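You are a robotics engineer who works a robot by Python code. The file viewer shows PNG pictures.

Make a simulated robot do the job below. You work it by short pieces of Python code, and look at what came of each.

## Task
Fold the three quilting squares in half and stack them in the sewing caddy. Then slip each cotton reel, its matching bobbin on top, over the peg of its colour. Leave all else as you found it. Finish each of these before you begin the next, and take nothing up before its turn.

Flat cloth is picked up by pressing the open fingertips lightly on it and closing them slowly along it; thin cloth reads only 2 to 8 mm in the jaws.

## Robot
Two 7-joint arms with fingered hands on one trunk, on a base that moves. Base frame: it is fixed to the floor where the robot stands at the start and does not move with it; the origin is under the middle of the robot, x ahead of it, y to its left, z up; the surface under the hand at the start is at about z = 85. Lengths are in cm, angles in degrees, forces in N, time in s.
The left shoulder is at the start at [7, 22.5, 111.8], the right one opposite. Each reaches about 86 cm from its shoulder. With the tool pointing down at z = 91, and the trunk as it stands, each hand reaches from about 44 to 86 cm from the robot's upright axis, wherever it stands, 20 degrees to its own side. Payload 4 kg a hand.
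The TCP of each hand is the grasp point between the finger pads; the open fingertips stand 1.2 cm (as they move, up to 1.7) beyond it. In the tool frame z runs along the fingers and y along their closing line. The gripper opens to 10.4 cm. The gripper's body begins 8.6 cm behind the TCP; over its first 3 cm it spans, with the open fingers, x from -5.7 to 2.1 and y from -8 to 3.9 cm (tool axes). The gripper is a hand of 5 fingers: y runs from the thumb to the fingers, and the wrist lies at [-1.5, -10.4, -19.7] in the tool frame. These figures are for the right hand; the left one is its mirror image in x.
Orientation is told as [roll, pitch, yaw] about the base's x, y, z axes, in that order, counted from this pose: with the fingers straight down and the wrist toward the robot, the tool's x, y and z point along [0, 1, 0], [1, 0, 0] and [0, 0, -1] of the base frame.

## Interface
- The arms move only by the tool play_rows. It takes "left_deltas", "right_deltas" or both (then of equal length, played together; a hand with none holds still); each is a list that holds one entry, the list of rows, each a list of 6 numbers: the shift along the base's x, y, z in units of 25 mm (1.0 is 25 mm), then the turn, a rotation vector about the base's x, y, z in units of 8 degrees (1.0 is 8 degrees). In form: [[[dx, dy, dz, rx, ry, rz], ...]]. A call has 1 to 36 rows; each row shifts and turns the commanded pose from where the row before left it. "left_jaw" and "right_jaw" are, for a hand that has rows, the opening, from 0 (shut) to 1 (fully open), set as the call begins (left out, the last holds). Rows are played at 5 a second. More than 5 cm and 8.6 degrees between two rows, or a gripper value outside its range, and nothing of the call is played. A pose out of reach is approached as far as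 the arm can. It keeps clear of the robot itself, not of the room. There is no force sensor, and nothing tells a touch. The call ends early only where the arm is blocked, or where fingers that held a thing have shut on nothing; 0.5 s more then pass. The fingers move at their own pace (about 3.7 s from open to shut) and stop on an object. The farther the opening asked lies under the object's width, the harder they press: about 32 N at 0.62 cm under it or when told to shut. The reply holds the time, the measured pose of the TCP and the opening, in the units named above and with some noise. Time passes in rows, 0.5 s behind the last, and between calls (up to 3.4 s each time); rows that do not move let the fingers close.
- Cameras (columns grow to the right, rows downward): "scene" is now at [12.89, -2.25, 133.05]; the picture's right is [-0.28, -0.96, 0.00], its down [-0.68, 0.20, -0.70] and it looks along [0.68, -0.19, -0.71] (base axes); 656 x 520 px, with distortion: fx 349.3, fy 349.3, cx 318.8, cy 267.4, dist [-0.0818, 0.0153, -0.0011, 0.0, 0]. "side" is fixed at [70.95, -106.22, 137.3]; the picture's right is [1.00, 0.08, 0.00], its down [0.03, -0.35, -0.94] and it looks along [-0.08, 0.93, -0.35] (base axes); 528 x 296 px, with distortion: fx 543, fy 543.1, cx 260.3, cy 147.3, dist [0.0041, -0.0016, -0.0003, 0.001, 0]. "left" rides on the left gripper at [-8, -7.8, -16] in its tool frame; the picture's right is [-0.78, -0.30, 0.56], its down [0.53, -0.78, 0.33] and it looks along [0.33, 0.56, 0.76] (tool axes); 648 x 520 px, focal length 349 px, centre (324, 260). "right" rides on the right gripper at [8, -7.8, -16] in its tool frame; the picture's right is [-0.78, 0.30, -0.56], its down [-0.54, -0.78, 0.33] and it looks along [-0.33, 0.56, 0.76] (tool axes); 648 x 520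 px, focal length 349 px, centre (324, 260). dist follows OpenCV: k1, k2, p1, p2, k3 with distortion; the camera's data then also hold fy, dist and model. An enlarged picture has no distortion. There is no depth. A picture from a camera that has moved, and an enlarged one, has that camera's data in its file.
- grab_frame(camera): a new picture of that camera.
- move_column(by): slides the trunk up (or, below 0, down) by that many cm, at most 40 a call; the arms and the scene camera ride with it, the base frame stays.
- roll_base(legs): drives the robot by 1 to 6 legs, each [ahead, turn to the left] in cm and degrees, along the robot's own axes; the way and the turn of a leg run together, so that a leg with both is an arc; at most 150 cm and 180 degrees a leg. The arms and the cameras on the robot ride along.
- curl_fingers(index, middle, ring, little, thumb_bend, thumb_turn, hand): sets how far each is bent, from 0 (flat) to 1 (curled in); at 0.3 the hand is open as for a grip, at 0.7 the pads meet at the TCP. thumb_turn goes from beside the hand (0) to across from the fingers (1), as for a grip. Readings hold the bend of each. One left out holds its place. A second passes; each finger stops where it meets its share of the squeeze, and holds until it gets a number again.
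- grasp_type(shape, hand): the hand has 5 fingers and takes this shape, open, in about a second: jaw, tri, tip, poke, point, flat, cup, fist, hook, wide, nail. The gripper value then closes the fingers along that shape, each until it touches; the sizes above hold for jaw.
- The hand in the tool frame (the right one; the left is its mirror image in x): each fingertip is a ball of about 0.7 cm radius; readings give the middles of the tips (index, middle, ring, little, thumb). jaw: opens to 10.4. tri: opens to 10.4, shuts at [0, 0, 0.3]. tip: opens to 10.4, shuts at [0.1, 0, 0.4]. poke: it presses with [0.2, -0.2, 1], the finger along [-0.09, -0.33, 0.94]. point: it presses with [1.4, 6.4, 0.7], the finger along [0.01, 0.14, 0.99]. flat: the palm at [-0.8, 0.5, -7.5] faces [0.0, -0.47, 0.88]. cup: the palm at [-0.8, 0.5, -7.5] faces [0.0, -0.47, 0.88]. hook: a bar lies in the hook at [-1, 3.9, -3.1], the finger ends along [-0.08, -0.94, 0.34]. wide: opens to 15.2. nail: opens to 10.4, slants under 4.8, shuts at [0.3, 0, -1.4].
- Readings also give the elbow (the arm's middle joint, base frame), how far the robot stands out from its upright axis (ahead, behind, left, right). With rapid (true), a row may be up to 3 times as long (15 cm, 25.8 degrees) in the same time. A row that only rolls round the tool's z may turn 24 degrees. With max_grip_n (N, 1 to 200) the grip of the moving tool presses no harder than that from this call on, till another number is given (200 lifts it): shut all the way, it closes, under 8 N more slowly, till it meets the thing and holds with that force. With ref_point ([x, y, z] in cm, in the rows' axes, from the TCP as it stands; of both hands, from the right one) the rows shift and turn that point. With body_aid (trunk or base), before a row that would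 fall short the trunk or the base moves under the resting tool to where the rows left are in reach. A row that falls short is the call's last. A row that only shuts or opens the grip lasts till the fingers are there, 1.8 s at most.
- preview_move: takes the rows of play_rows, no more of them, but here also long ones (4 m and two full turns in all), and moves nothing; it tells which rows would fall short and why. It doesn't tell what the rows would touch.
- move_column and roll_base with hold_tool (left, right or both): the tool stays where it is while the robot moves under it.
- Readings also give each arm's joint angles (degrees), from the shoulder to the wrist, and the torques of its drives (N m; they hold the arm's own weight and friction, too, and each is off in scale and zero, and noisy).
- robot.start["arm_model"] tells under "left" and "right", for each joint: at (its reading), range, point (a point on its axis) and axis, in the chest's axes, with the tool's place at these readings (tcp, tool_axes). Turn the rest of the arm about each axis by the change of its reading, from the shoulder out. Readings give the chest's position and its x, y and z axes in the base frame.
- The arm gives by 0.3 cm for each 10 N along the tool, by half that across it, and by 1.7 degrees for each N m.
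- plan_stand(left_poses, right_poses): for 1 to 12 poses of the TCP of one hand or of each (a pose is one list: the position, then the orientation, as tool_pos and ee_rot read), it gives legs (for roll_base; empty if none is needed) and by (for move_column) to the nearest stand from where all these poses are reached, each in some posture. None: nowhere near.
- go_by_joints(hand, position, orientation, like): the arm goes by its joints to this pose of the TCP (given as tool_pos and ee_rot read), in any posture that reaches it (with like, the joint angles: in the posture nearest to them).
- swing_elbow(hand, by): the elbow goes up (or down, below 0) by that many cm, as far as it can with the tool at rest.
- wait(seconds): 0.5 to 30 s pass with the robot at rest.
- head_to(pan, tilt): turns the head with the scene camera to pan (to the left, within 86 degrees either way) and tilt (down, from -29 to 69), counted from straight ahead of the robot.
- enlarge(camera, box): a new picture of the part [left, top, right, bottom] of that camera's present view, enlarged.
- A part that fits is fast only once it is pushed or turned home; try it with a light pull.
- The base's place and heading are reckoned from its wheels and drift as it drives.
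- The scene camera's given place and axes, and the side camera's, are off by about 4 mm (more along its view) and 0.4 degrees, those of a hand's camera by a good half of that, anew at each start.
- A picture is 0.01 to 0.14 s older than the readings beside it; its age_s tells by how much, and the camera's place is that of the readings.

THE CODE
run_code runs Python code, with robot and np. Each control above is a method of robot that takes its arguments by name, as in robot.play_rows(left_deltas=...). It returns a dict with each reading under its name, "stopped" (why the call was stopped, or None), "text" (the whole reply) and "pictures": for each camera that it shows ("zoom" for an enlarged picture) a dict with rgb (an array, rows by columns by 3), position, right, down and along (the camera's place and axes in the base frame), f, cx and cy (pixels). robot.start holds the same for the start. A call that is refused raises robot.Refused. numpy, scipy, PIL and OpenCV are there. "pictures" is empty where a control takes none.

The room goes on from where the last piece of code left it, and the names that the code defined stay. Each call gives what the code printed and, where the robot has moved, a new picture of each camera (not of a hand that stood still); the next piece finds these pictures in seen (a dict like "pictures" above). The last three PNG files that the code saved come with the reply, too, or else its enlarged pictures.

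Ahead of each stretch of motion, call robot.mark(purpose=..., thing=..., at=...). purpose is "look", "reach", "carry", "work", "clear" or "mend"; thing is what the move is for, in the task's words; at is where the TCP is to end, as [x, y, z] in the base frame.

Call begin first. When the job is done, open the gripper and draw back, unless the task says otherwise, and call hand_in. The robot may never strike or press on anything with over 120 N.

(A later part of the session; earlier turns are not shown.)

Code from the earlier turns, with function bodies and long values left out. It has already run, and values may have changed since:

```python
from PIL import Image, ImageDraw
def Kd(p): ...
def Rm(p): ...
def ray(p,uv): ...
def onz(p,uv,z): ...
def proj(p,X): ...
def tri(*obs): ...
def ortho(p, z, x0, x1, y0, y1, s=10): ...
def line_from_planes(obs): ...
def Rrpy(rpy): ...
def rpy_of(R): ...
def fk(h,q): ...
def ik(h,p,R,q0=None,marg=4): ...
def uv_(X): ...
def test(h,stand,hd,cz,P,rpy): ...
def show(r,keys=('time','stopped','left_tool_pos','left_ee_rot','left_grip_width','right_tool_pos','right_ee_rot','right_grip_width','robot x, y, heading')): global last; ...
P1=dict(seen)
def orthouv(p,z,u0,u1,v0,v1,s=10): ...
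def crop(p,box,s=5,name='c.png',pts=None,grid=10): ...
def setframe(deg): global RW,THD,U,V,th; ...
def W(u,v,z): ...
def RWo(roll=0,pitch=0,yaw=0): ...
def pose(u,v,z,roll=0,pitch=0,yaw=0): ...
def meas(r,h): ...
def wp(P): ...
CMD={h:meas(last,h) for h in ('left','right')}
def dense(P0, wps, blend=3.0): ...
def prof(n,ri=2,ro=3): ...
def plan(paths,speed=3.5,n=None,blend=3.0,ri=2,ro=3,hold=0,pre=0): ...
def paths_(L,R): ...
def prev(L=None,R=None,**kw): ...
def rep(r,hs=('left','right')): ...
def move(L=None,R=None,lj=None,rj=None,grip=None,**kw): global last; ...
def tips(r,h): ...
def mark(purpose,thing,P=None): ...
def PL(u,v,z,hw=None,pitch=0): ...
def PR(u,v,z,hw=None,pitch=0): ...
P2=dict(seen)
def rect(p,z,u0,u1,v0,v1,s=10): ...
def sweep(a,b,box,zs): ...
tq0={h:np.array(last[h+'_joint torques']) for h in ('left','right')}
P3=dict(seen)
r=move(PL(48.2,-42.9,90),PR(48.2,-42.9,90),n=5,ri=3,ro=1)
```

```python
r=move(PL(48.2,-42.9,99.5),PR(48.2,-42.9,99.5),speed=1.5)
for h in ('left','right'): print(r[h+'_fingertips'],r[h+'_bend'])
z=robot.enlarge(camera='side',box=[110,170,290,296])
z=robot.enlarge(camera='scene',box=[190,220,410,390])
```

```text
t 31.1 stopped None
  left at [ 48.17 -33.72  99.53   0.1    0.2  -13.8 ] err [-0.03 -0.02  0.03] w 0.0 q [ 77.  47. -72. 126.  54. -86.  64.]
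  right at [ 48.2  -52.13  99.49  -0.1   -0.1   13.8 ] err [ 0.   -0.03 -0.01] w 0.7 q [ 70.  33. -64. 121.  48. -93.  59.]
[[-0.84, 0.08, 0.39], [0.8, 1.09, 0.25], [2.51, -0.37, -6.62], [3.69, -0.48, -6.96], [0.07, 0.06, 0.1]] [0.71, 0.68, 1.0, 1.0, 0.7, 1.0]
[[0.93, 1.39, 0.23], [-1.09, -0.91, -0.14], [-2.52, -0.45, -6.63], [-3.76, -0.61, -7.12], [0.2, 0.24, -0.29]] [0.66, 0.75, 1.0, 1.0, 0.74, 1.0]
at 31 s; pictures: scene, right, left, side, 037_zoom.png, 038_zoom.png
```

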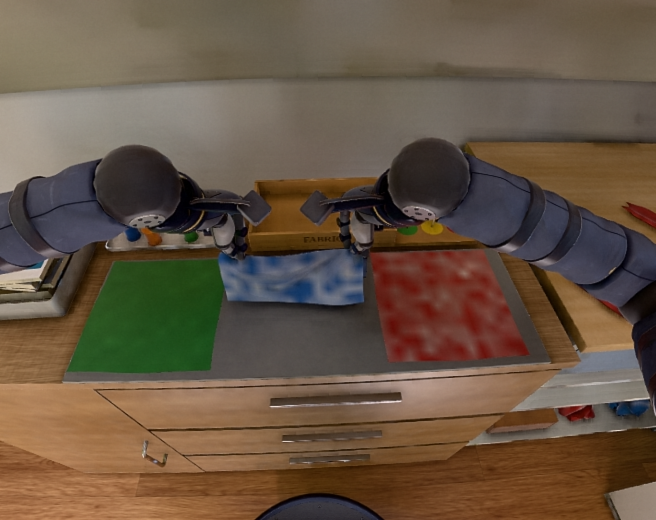

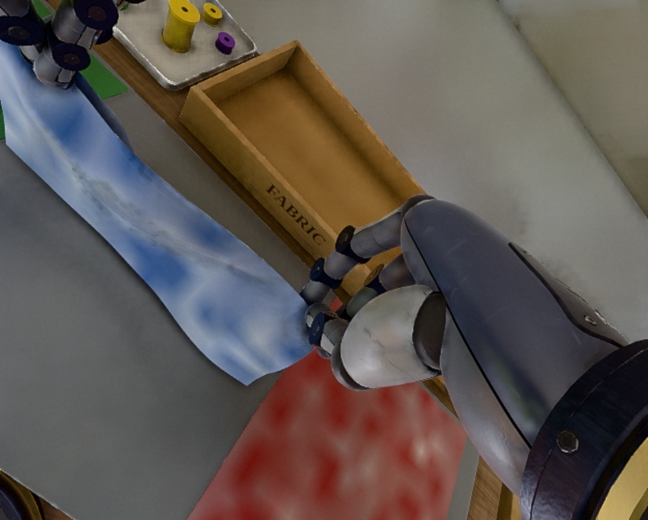

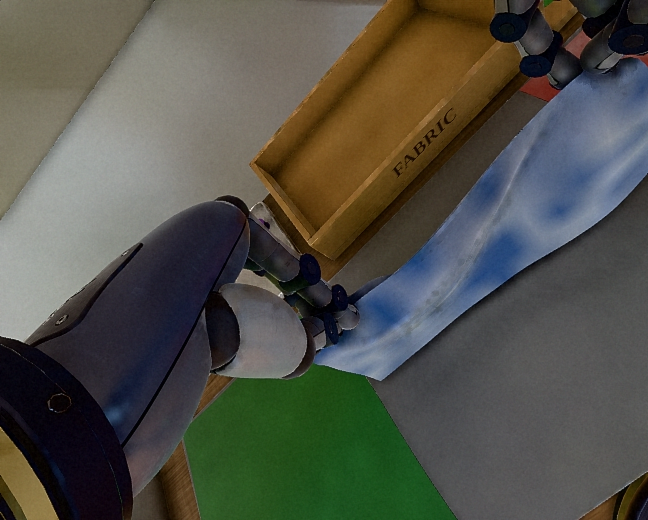

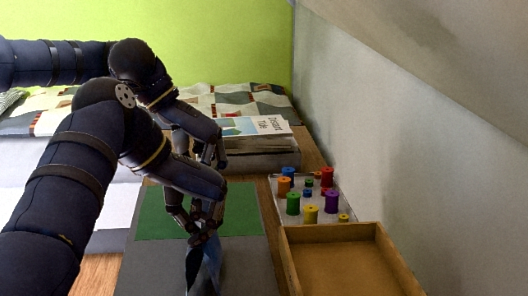

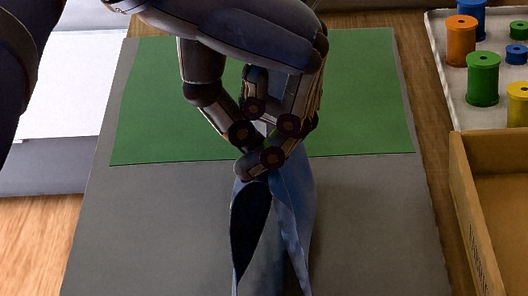

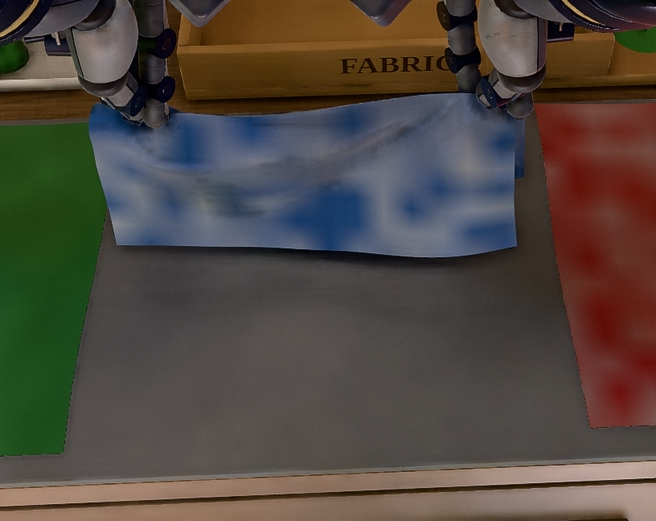

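```python
P4=dict(seen)
for n,k in [('cloth NL',[(P4['left'],(381,380)),(P4['scene'],(227,301))]),('cloth NR',[(P4['right'],(248,385)),(P4['scene'],(363,303))]),
 ('cad FL',[(P4['left'],(249,164)),(P4['right'],(297,41)),(P3['left'],(166,98)),(P1['left'],(381,164))]),
 ('cad NL',[(P4['left'],(307,243)),(P4['right'],(191,87)),(P1['left'],(445,254))]),
 ('cad FR',[(P2['right'],(509,180)),(P1['right'],(326,108)),(P1['left'],(582,3))]),
 ('cad floor FL',[(P4['right'],(286,66)),(P1['left'],(396,176)),(P2['left'],(217,135))]),
 ('cad floor FR',[(P2['right'],(477,192)),(P1['right'],(309,123)),(P1['left'],(579,35))]),]:
    X,e=tri(*k);print(n,uv_(X),e)
orthouv(P1['right'],89.5,56,88,-70,-28,20).save('o1.png');orthouv(P1['left'],89.5,56,88,-70,-28,20).save('o2.png')
```

```text
cloth NL [ 48.94 -29.56  85.37] [0.08, 0.08]
cloth NR [ 47.08 -54.59  86.12] [0.29, 0.29]
cad FL [ 80.31 -33.2   89.85] [0.2, 0.11, 0.23, 0.15]
cad NL [ 62.63 -33.01  89.84] [0.16, 0.23, 0.15]
cad FR [ 80.09 -62.32  89.96] [0.1, 0.14, 0.2]
cad floor FL [ 79.77 -33.78  86.43] [0.32, 0.17, 0.15]
cad floor FR [ 79.86 -61.74  86.28] [0.04, 0.38, 0.38]
at 31 s; pictures: o1.png, o2.png
```

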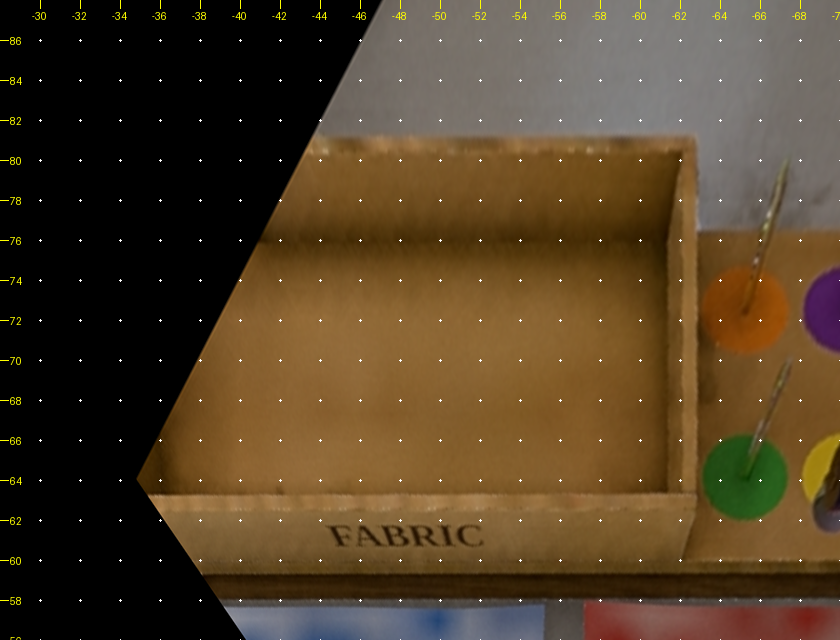

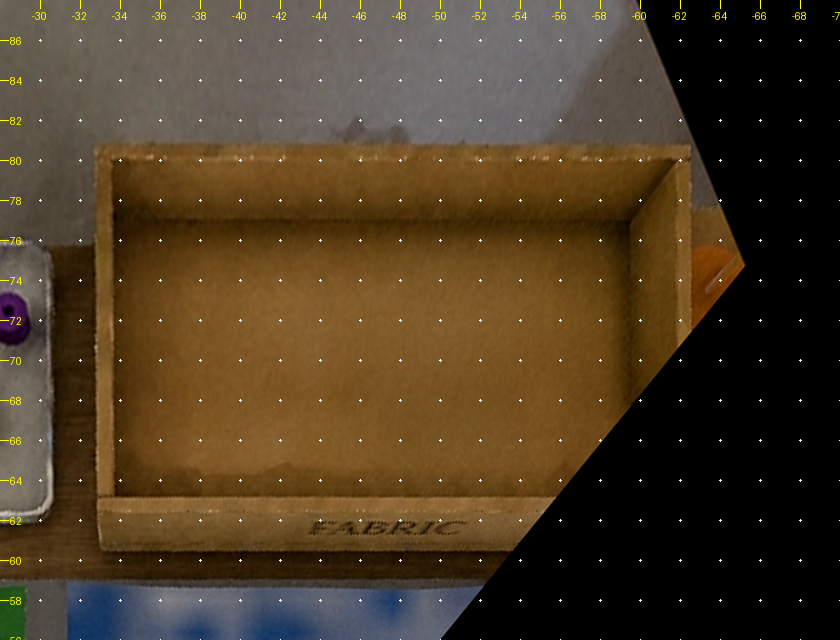

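```python
mark('carry','blue quilting square',PR(76.6,-48.1,89))
path=[(51,-44,100.8),(58,-48.1,100.6),(66,-48.1,98.5),(75,-48.1,92),(76.7,-48.1,89.3)]
L=[PL(*p) for p in path];R=[PR(*p) for p in path]
rr=robot.preview_move(**{h+'_deltas':[v] for h,v in plan(paths_(L,R),speed=1.8)[0].items()});print(rr['text'][:200])
if rr['text'].startswith('every row'):
    r=move(L,R,speed=1.8)
```

```text
every row is in reach
left fingertips at the last pose, as now bent (base frame): [[82.5, -25.3, 88.9], [83.6, -23.6, 89.0], [82.2, -21.9, 95.9], [82.2, -20.7, 96.3], [82.5, -24.3, 89.2]]
right finger
t 35.8 stopped stopped in row 20 (right hand): the held thing left the tool; the commanded pose is now the measured one
  left at [ 75.63 -38.9   90.82   0.2    0.1  -14.  ] err [-1.07 -0.    1.52] w 0.0 q [ 78.  11. -74.  44.  57. -56.  25.]
  right at [ 75.65 -57.35  90.83  -0.1    0.    13.8 ] err [-1.05 -0.05  1.53] w 0.0 q [ 74.   9. -62.  40.  54. -57.  12.]
time: 35.8
left_tool_pos: [81.41, -24.61, 90.82]
left_ee_rot: [0.2, 0.1, -3.6]
left_grip_width: 0.0
left_shape: tri
left_bend: [0.71, 0.68, 1.0, 1.0, 0.7, 1.0]
left_fingertips: [[-0.84, 0.08, 0.39], [0.98, 1.07, 0.24], [2.51, -0.37, -6.62], [3.69, -0.48, -6.96], [0.07, 0.06, 0.1]]
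left_joint angles: [77.5, 10.9, -74.4, 44.4, 57.3, -56.0, 24.8]
left_joint torques: [22.34, -0.91, 5.07, 1.33, -0.23, 0.67, 0.05]
left_elbow: [42.0, -11.7, 111.1]
right_tool_pos: [84.76, -42.75, 90.83]
right_ee_rot: [-0.1, 0.0, 24.2]
right_grip_width: 0.0
right_shape: tri
right_bend: [0.67, 0.72, 0.95, 0.96, 0.7, 1.0]
right_fingertips: [[1.06, 0.76, 0.45], [-0.86, 0.14, 0.27], [-2.54, -0.72, -5.49], [-3.61, -0.86, -6.24], [0.23, -0.33, 0.24]]
right_joint angles: [74.4, 9.4, -62.5, 39.9, 54.3, -56.8, 11.5]
right_joint torques: [14.34, 0.3, 4.78, 4.49, -0.1, 1.04, -0.05]
right_elbow: [49.1, -64.2, 109.7]
left joints allow a turn about the tool's z of: [30.0, -50.0]
right joints allow a turn about the tool's z of: [50.0, -20.0]
trunk travel left (down, up): [-67.2, 26.8]
robot x, y, heading: [7.13, -43.53, 7.7]
stands out: [82.0, 27.0, 34.0, 34.0]
chest position: [6.97, -43.64, 117.65]
chest axes: [[0.9905, 0.1379, 0.0001], [-0.1379, 0.9905, -0.0001], [-0.0001, 0.0001, 1.0]]
head pan, tilt: [-0.1, 49.9]
stopped in row 20 (right hand): the held thing left the tool; the commanded pose is now the measured one
at 36 s; pictures: scene, right, left, side
```

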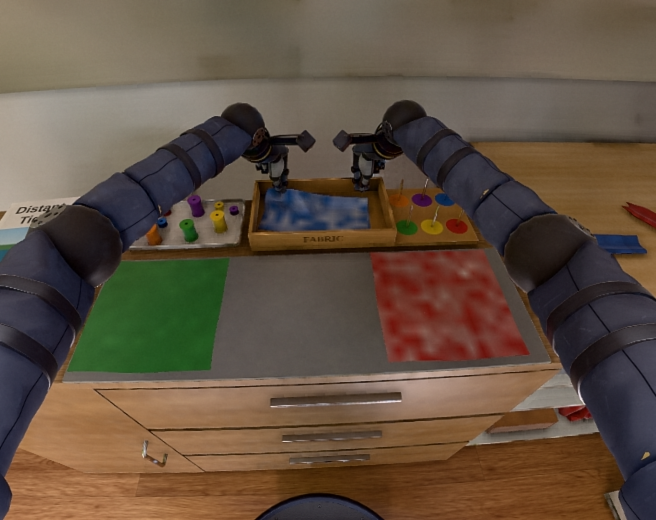

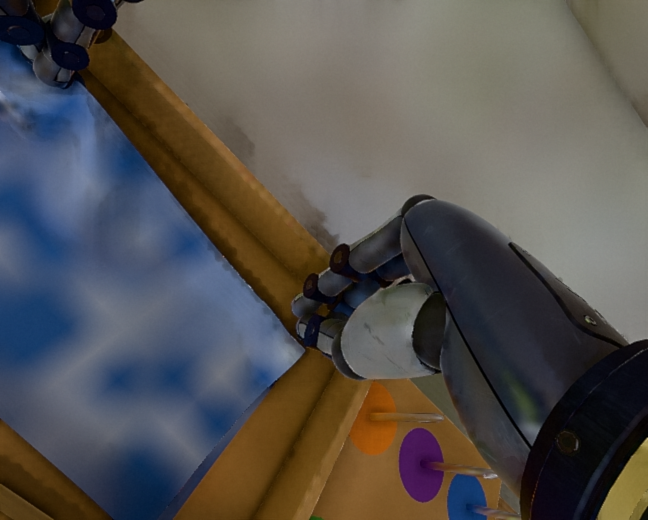

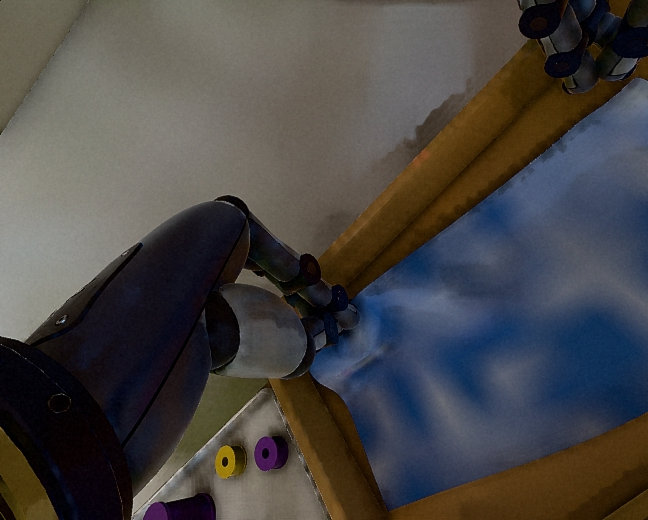

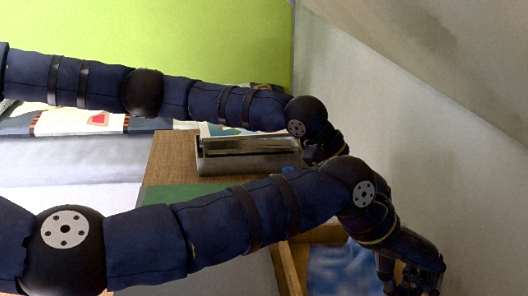

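```python
P5=dict(seen)
for h in ('left','right'): CMD[h]=meas(last,h)
a=orthouv(P5['right'],86.7,58,84,-66,-30,20);b=orthouv(P5['left'],86.7,58,84,-66,-30,20)
Image.fromarray(np.vstack([a,b])).save('o1.png')
z=robot.enlarge(camera='scene',box=[240,160,410,260])['pictures']['zoom'];Image.fromarray(z['rgb']).save('o2.png')
z=robot.enlarge(camera='side',box=[270,200,450,296])['pictures']['zoom'];Image.fromarray(z['rgb']).save('o3.png')
```

```text
at 36 s; pictures: o1.png, o2.png, o3.png
```

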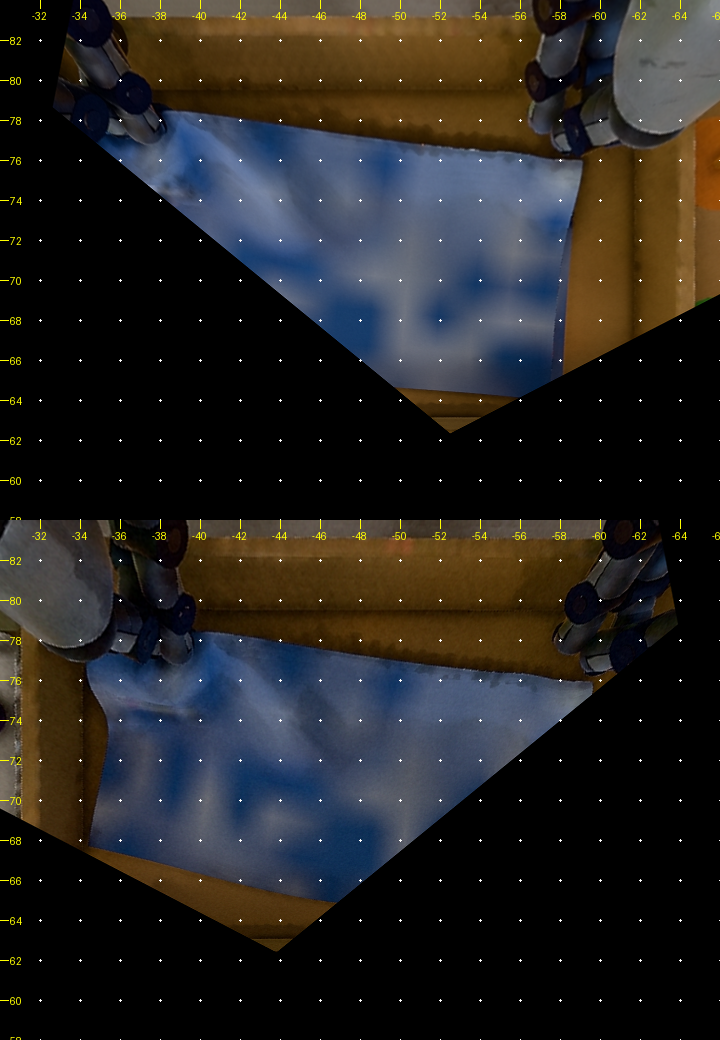

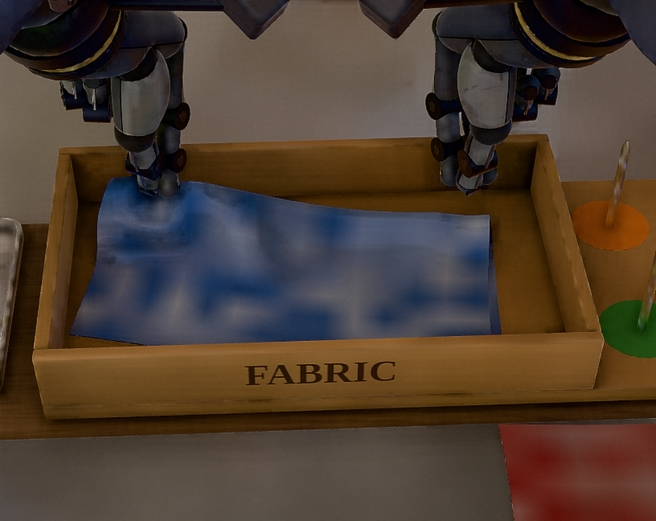

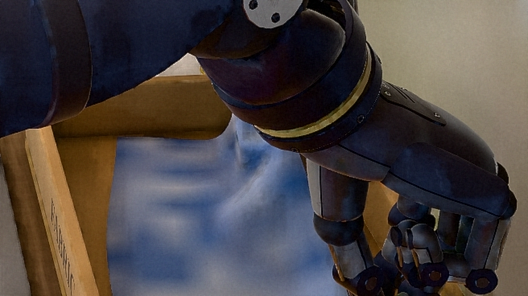

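```python
mark('carry','blue quilting square',PL(76.3,-48.1,88.8))
r=move(PL(76.4,-48.1,88.9),None,n=3,ri=1,ro=1)
mark('clear','blue quilting square',PL(73,-48.1,96))
r=move(PL(75.8,-48.1,89.2),None,n=4,ri=0,ro=0,lj=0.22)
print(r['left_fingertips'])
r=move([PL(75.6,-48.1,93),PL(71,-48.1,97)],[PR(75.4,-48.1,94),PR(71,-48.1,97)],rj=0.22,speed=2.5)
```

```text
t 37.0 stopped None
  left at [ 76.27 -38.98  89.43   0.2   -0.6  -14.  ] err [-0.13 -0.08  0.53] w 0.0 q [ 76.   9. -74.  40.  57. -53.  22.]
t 38.3 stopped None
  left at [ 75.69 -38.93  89.37   0.2   -0.2  -13.9 ] err [-0.11 -0.03  0.17] w 2.21 q [ 76.  10. -74.  43.  56. -54.  24.]
[[-0.9, 1.81, 0.41], [0.92, 1.91, 0.45], [2.52, -0.65, -5.61], [3.56, -0.75, -6.19], [-0.05, -1.86, 0.34]]
t 40.1 stopped None
  left at [ 70.98 -38.89  96.96   0.2    0.   -13.9 ] err [-0.02  0.01 -0.04] w 2.35 q [ 81.  20. -74.  66.  56. -67.  36.]
  right at [ 71.01 -57.31  96.99  -0.1   -0.1   13.8 ] err [ 0.01 -0.01 -0.01] w 2.43 q [ 75.  19. -62.  64.  52. -69.  23.]
at 40 s; pictures: scene, right, left, side
```

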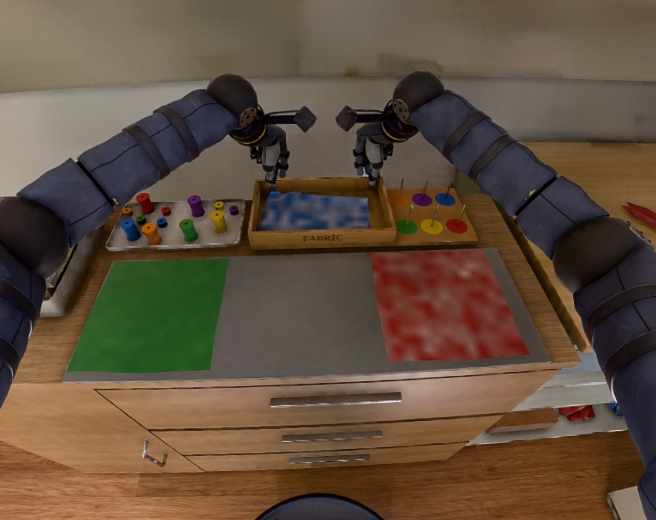

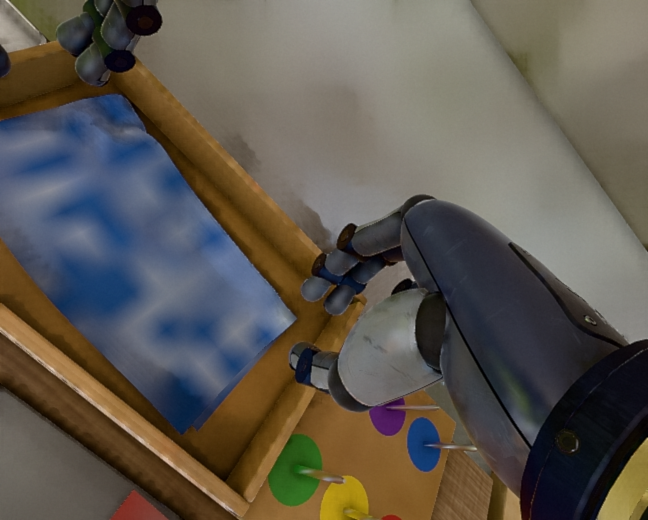

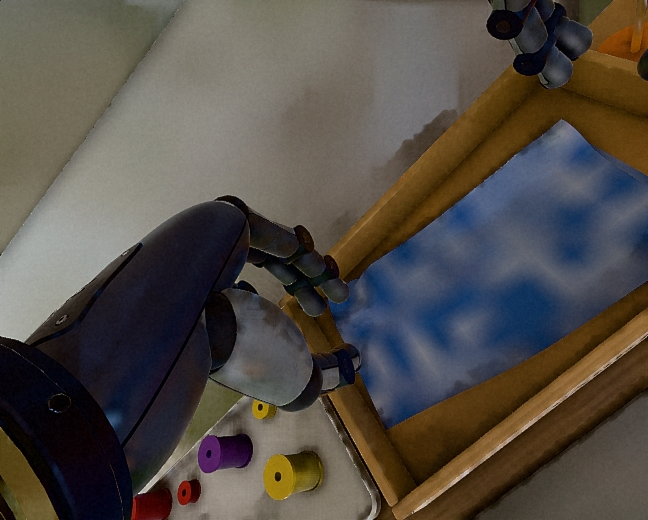

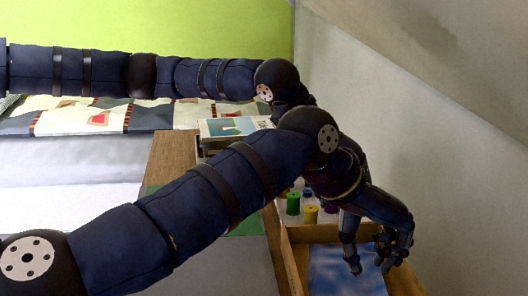

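```python
P6=dict(seen)
a=orthouv(P6['right'],86.7,58,84,-66,-30,20);b=orthouv(P6['left'],86.7,58,84,-66,-30,20)
Image.fromarray(np.vstack([a,b])).save('o1.png')
z=robot.enlarge(camera='right',box=[0,60,200,220])['pictures']['zoom'];Image.fromarray(z['rgb']).save('o2.png')
z=robot.enlarge(camera='side',box=[280,210,420,296])['pictures']['zoom'];Image.fromarray(z['rgb']).save('o3.png')
```

```text
at 40 s; pictures: o1.png, o2.png, o3.png
```

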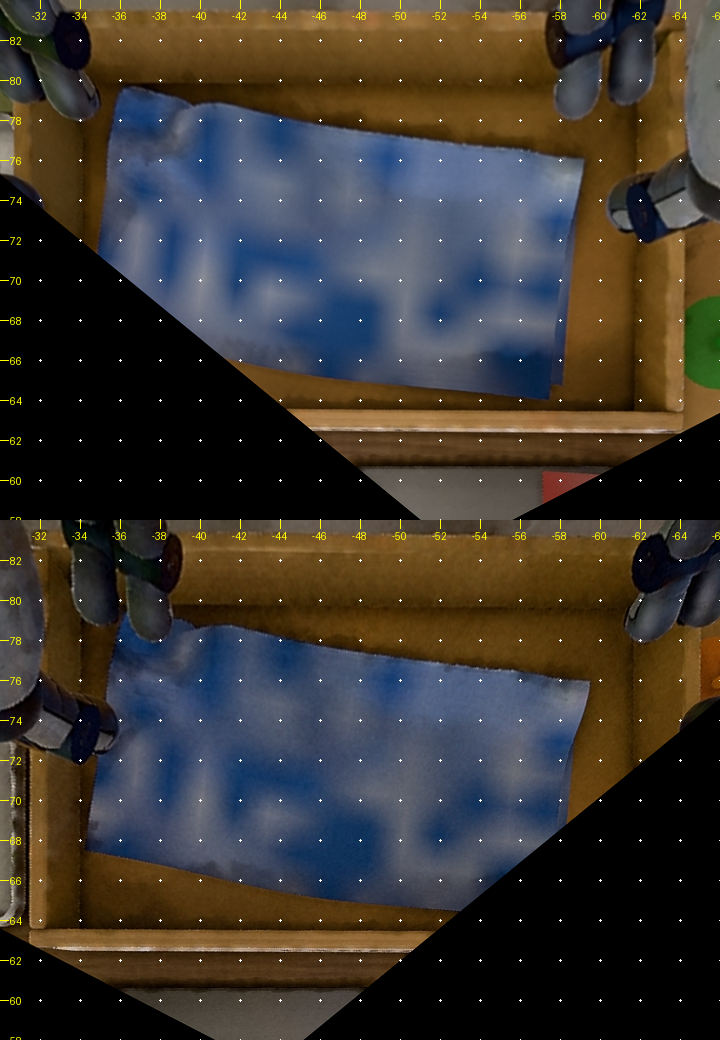

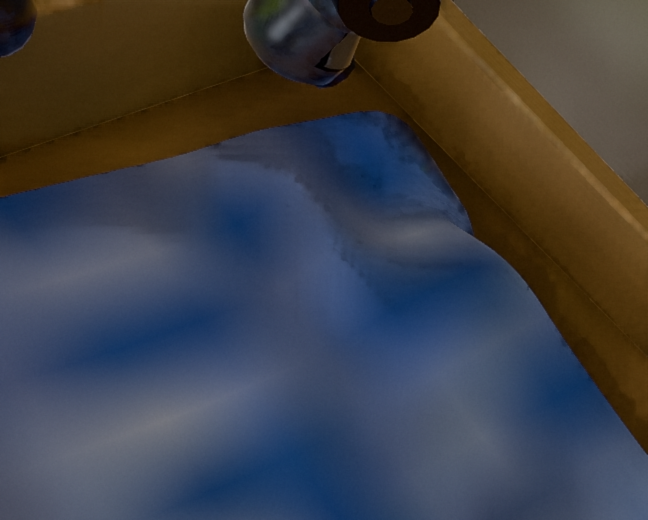

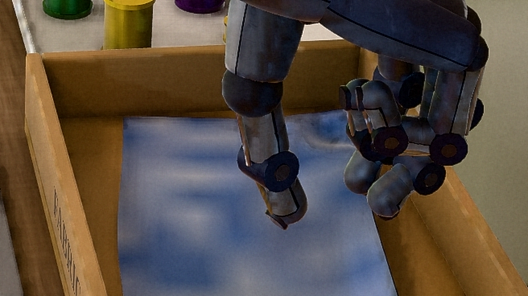

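```python
HW=10;YW=8
mark('reach','red quilting square',PR(48.4,-69.3,86.9))
path=[(58,-56,99),(49,-68,96),(48.4,-69.3,92),(48.4,-69.3,88.2)]
L=[PL(*p) for p in path];R=[PR(*p) for p in path]
rr=robot.preview_move(**{h+'_deltas':[v] for h,v in plan(paths_(L,R),speed=3.5)[0].items()});print(rr['text'][:100])
if rr['text'].startswith('every row'):
    r=move(L,R,speed=3.5,ro=4,lj=0.7,rj=0.7)
    for h in ('left','right'): print(r[h+'_fingertips']);print(tips(r,h))
    a=orthouv(r['pictures']['right'],85.7,32,64,-86,-52,16);b=orthouv(r['pictures']['left'],85.7,32,64,-86,-52,16)
    Image.fromarray(np.hstack([b,a])).save('o1.png')
```

```text
every row is in reach
left fingertips at the last pose, as now bent (base frame): [[60.2, -50.4, 87.
t 43.6 stopped None
  left at [ 48.35 -59.33  88.19  -0.1    0.1   -8.3 ] err [-0.05 -0.03 -0.01] w 7.4 q [ 71.   0. -88.  92.  35. -89.  84.]
  right at [ 48.43 -79.39  88.18  -0.2   -0.2    8.  ] err [ 0.03 -0.09 -0.02] w 7.18 q [ 45.  74. -56. 115.  55. -53.  35.]
[[-0.88, 4.35, 0.3], [0.8, 4.27, 0.33], [2.52, -0.65, -5.61], [3.61, -0.79, -6.21], [-0.03, -4.45, 0.32]]
[[ 52.53 -60.83  87.88]
 [ 52.69 -59.16  87.85]
 [ 48.09 -56.74  93.8 ]
 [ 48.11 -55.64  94.4 ]
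 [ 43.95 -58.72  87.88]]
[[0.88, 4.38, 0.43], [-0.78, 4.36, 0.35], [-2.54, -0.69, -5.49], [-3.59, -0.85, -6.24], [-0.03, -4.4, 0.29]]
[[ 52.65 -77.91  87.76]
 [ 52.86 -79.55  87.85]
 [ 48.08 -81.98  93.68]
 [ 48.07 -83.04  94.43]
 [ 44.08 -80.03  87.87]]
Traceback (most recent call last):
  File "code23", line 10, in <module>
    a=orthouv(r['pictures']['right'],85.7,32,64,-86,-52,16);b=orthouv(r['pictures']['left'],85.7,32,64,-86,-52,16)
              ~~~~~~~~~~~~~^^^^^^^^^
KeyError: 'right'
at 44 s; pictures: scene, right, left, side
```

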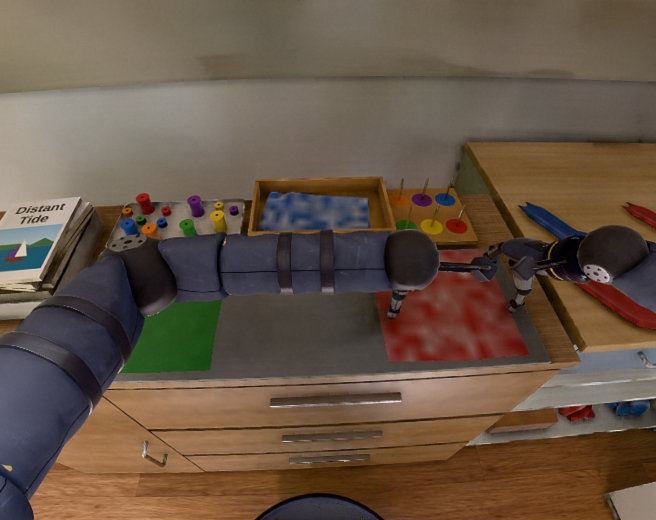

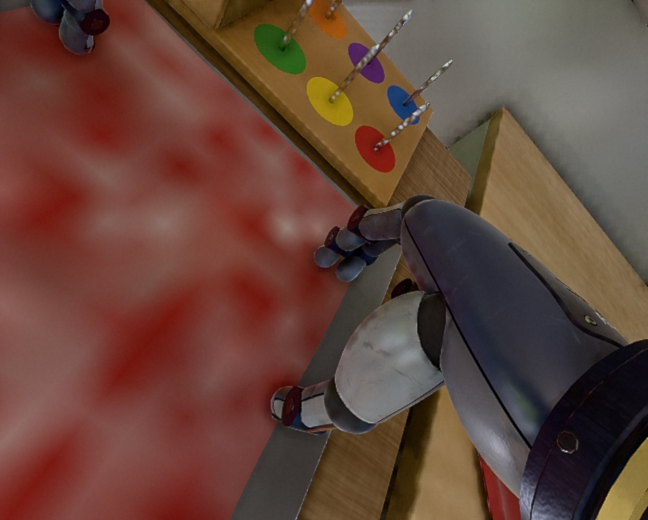

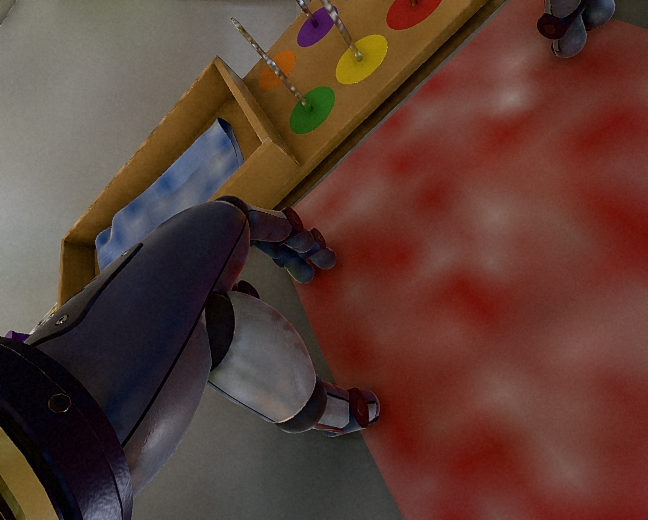

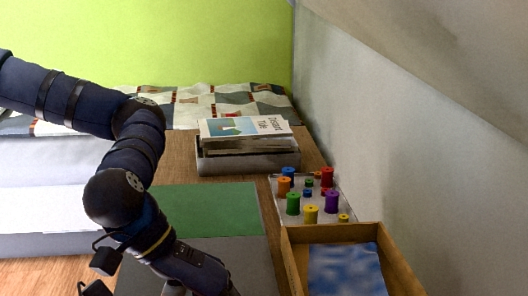

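```python
P7=dict(seen)
a=orthouv(P7['right'],85.7,32,64,-86,-52,16);b=orthouv(P7['left'],85.7,32,64,-86,-52,16)
Image.fromarray(np.hstack([b,a])).save('o1.png')
r=move(PL(48.35,-69.3,86.8),PR(48.35,-69.3,86.8),n=3,ri=0,ro=2)
```

```text
t 44.7 stopped None
  left at [ 48.33 -59.39  86.95  -0.2   -0.1   -8.3 ] err [-0.02 -0.09  0.15] w 7.4 q [ 70.   0. -89.  91.  33. -88.  85.]
  right at [ 48.45 -79.34  87.    -0.2   -0.4    8.  ] err [ 0.1  -0.04  0.2 ] w 7.21 q [ 43.  73. -57. 114.  53. -52.  36.]
at 45 s; pictures: scene, right, left, side, o1.png
```

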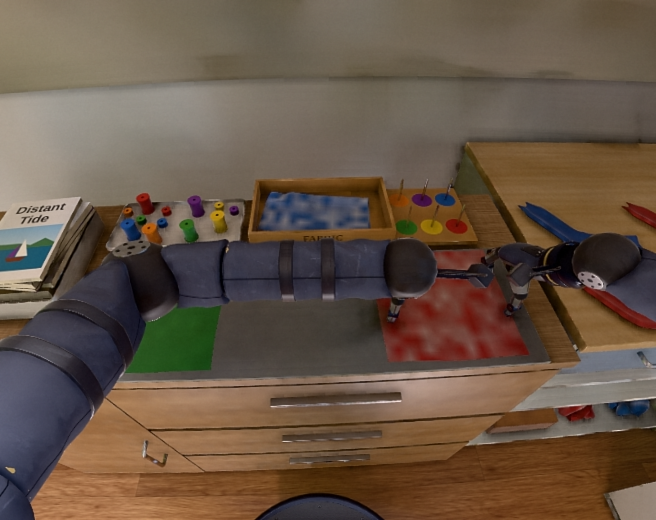

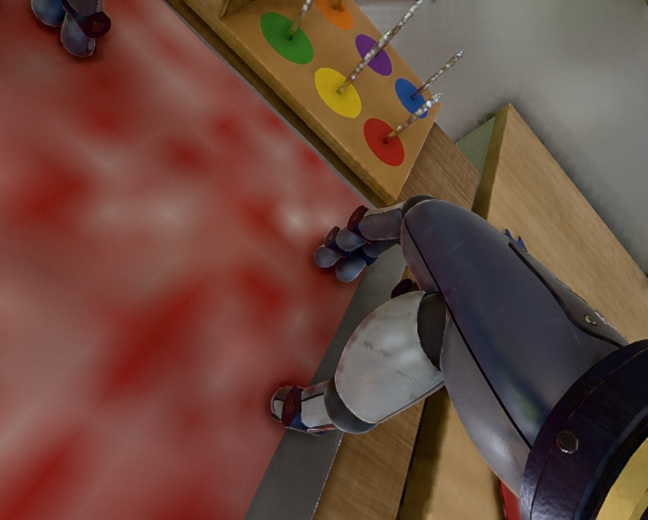

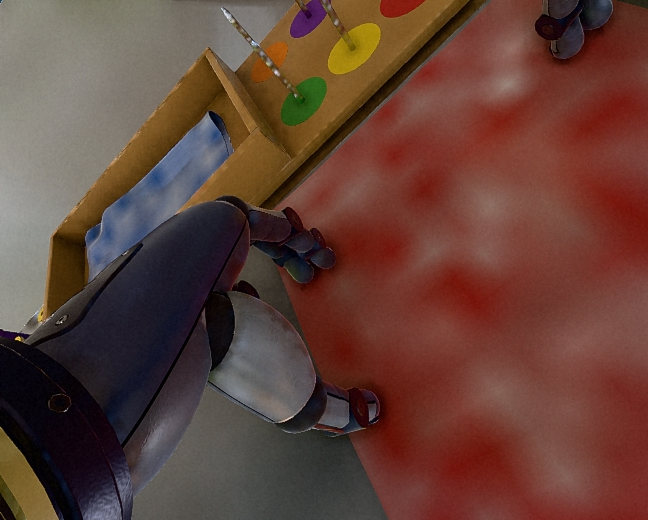

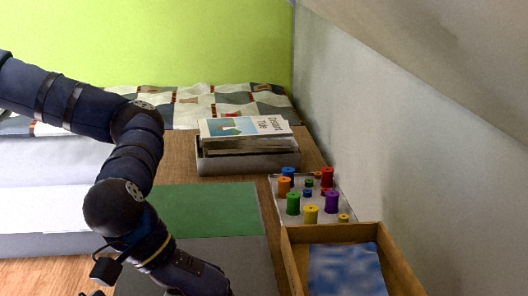

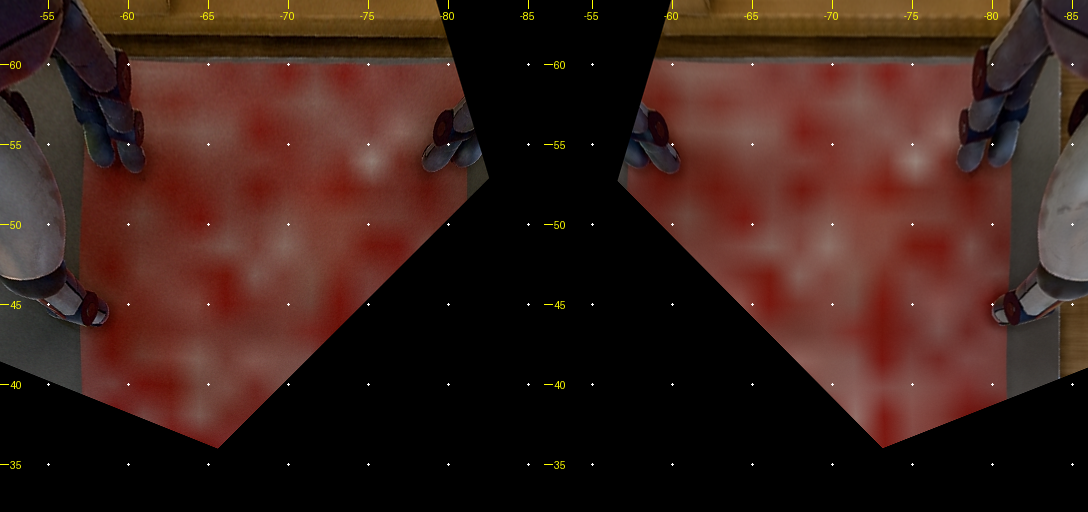

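```python
mark('work','red quilting square',PR(48.35,-69.3,99.5))
r=move(PL(48.35,-69.3,86.84),PR(48.35,-69.3,86.87),n=1,hold=14,lj=0,rj=0,grip=15)
for h in ('left','right'): print(r[h+'_fingertips'],r[h+'_bend'])
```

```text
t 52.6 stopped None
  left at [ 48.38 -59.36  86.97  -0.2   -0.1   -8.3 ] err [ 0.03 -0.06  0.13] w 0.59 q [ 70.   0. -89.  91.  33. -88.  85.]
  right at [ 48.39 -79.29  87.09  -0.1   -0.1    8.  ] err [0.04 0.01 0.22] w 0.0 q [ 44.  73. -57. 114.  54. -52.  35.]
[[-0.81, 1.26, 0.44], [0.98, 2.53, 0.2], [2.41, -0.48, -6.65], [3.7, -0.51, -7.16], [0.13, 1.29, -0.15]] [0.66, 0.56, 1.0, 1.0, 0.7, 1.0]
[[0.98, -0.02, 0.22], [-0.87, -0.06, 0.25], [-2.48, -0.42, -6.59], [-3.73, -0.57, -7.06], [0.13, -0.89, 0.25]] [0.71, 0.72, 1.0, 1.0, 0.67, 1.0]
at 53 s; pictures: scene, right, left, side
```

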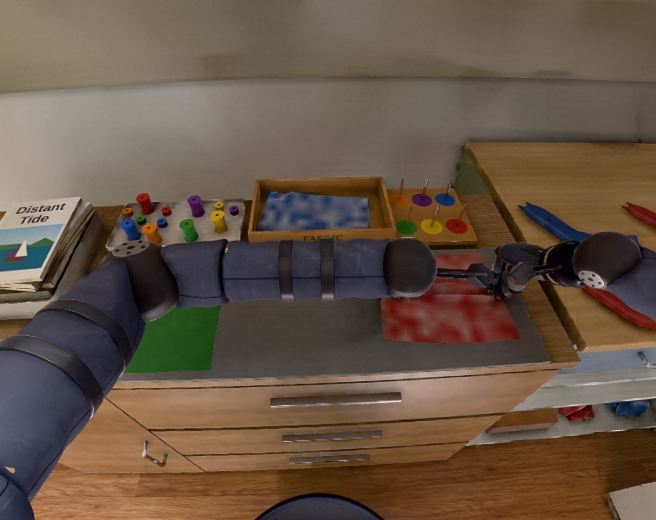

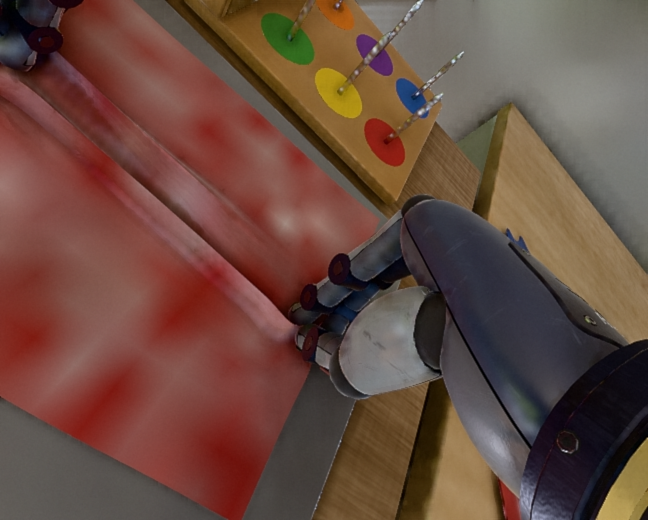

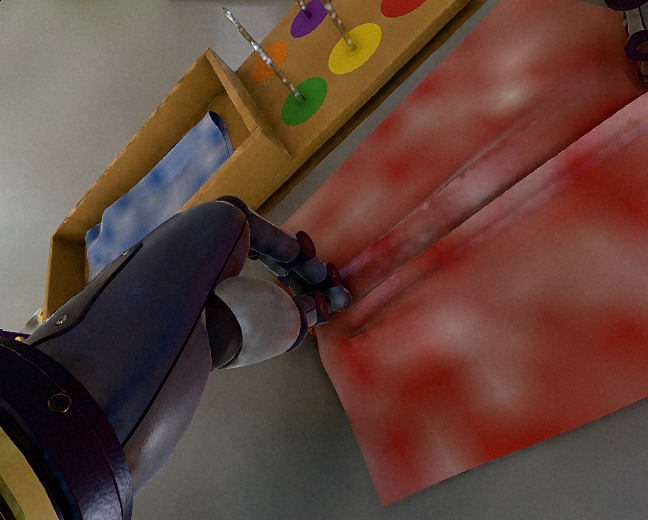

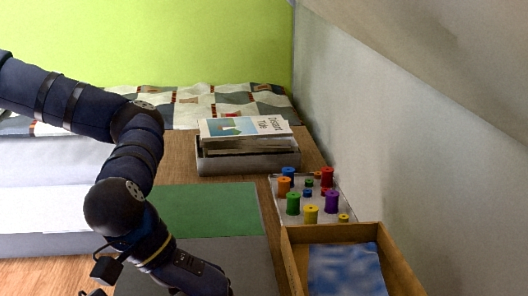

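```python
P8=dict(seen)
r=robot.enlarge(camera='left',box=[280,220,440,370])
r=robot.enlarge(camera='right',box=[220,240,380,390])
r=robot.enlarge(camera='right',box=[0,0,160,160])
```

```text
at 53 s; pictures: 058_zoom.png, 059_zoom.png, 060_zoom.png
```

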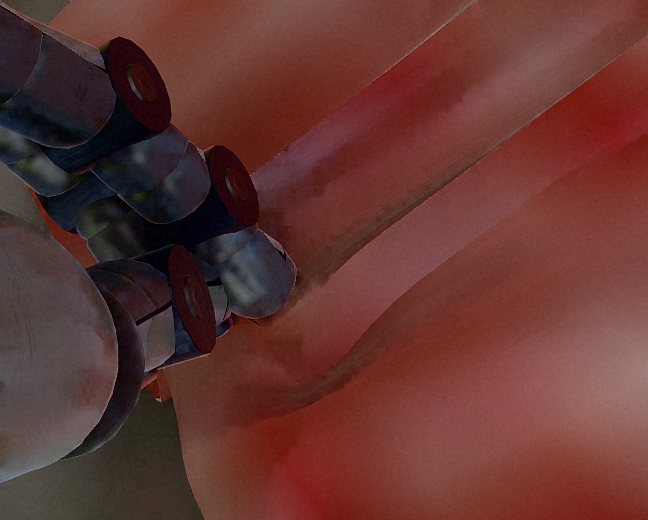

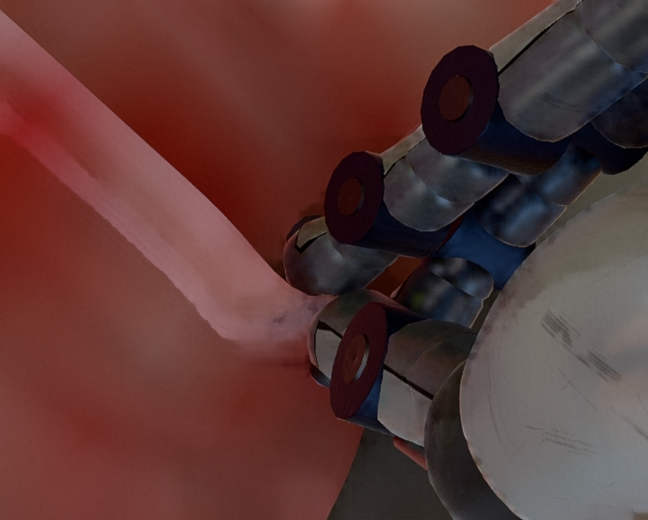

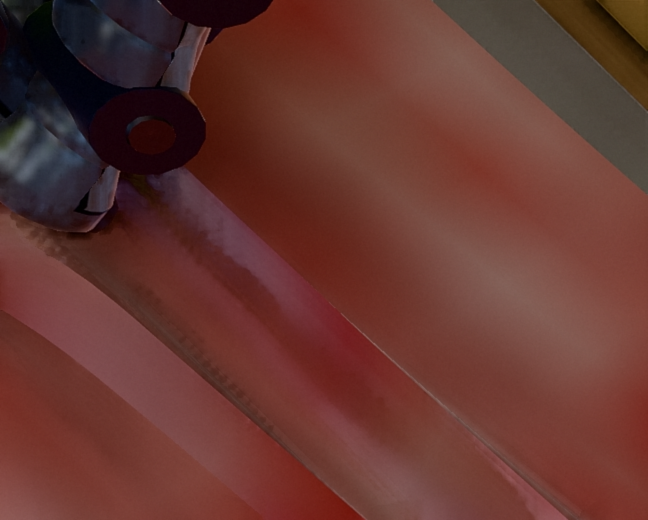

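```python
r=move(PL(48.35,-69.3,94),PR(48.35,-69.3,94),speed=1.3,ri=3,ro=2)
for h in ('left','right'): print(r[h+'_fingertips'],r[h+'_bend'])
```

```text
t 54.9 stopped None
  left at [ 48.37 -59.33  93.97  -0.1    0.1   -8.3 ] err [ 0.02 -0.03 -0.03] w 0.59 q [ 76.  -0. -83.  94.  40. -94.  83.]
  right at [ 48.44 -79.32  94.    -0.1    0.     8.  ] err [ 0.09 -0.02  0.  ] w 0.0 q [ 50.  75. -52. 117.  62. -61.  32.]
[[-0.84, 1.1, 0.3], [0.92, 2.48, 0.16], [2.41, -0.48, -6.65], [3.7, -0.51, -7.16], [0.13, 1.29, -0.15]] [0.68, 0.57, 1.0, 1.0, 0.7, 1.0]
[[0.98, -0.02, 0.22], [-0.98, -0.18, 0.16], [-2.48, -0.42, -6.59], [-3.73, -0.57, -7.06], [0.13, -0.89, 0.25]] [0.71, 0.72, 1.0, 1.0, 0.67, 1.0]
at 55 s; pictures: scene, right, left, side
```

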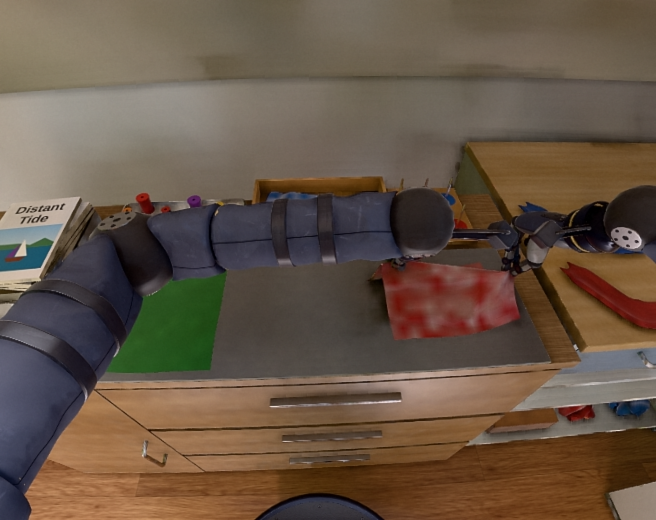

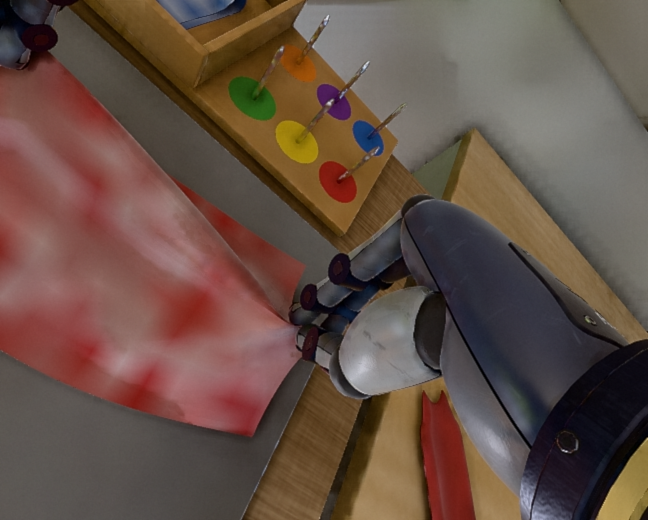

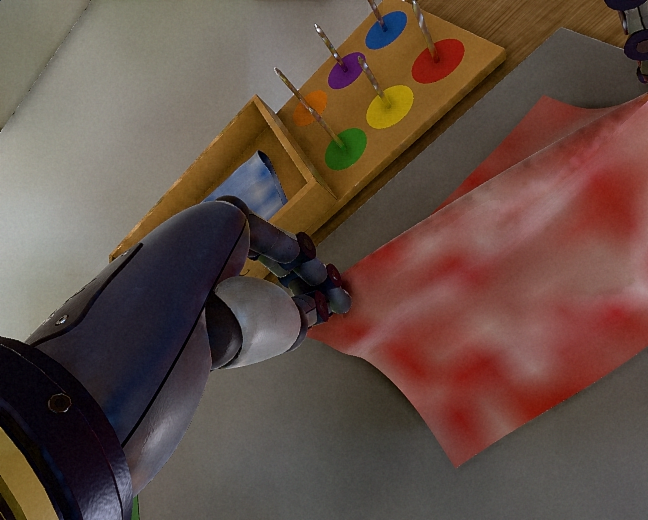

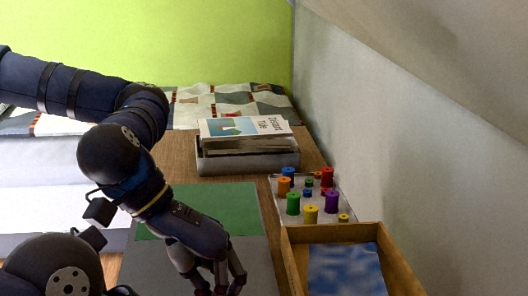

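```python
P9=dict(seen)
for n,k in [('NL',[(P9['left'],(457,467)),(P9['scene'],(395,339))]),('NR',[(P9['right'],(252,436)),(P9['scene'],(519,319))]),('FR',[(P9['right'],(305,266)),(P9['left'],(544,96))])]:
    X,e=tri(*k);print(n,uv_(X),e,uv_(onz(k[0][0],k[0][1],85.8)))
print('FL?',uv_(onz(P9['scene'],(369,279),85.8)))
print(tips(last,'left'),tips(last,'right'))
a=orthouv(P8['right'],85.8,32,64,-86,-52,16);b=orthouv(P8['left'],85.8,32,64,-86,-52,16)
Image.fromarray(np.hstack([b,a])).save('o1.png')
z=robot.enlarge(camera='scene',box=[350,230,550,360])['pictures']['zoom'];Image.fromarray(z['rgb']).save('o2.png')
```

```text
NL [ 40.07 -58.9   85.2 ] [0.23, 0.23] [ 40.22 -58.91  85.8 ]
NR [ 43.56 -83.41  83.58] [0.21, 0.21] [ 43.32 -82.32  85.8 ]
FR [ 56.85 -79.41  85.35] [0.04, 0.04] [ 56.58 -79.29  85.8 ]
FL? [ 52.57 -56.22  85.8 ]
[[ 49.33 -60.32  93.67]
 [ 50.95 -58.77  93.8 ]
 [ 48.25 -56.86 100.62]
 [ 48.41 -55.58 101.12]
 [ 49.66 -59.38  94.12]] [[ 48.28 -78.35  93.78]
 [ 48.4  -80.31  93.84]
 [ 48.37 -81.82 100.59]
 [ 48.39 -83.08 101.07]
 [ 47.54 -79.31  93.75]]
at 55 s; pictures: o1.png, o2.png
```

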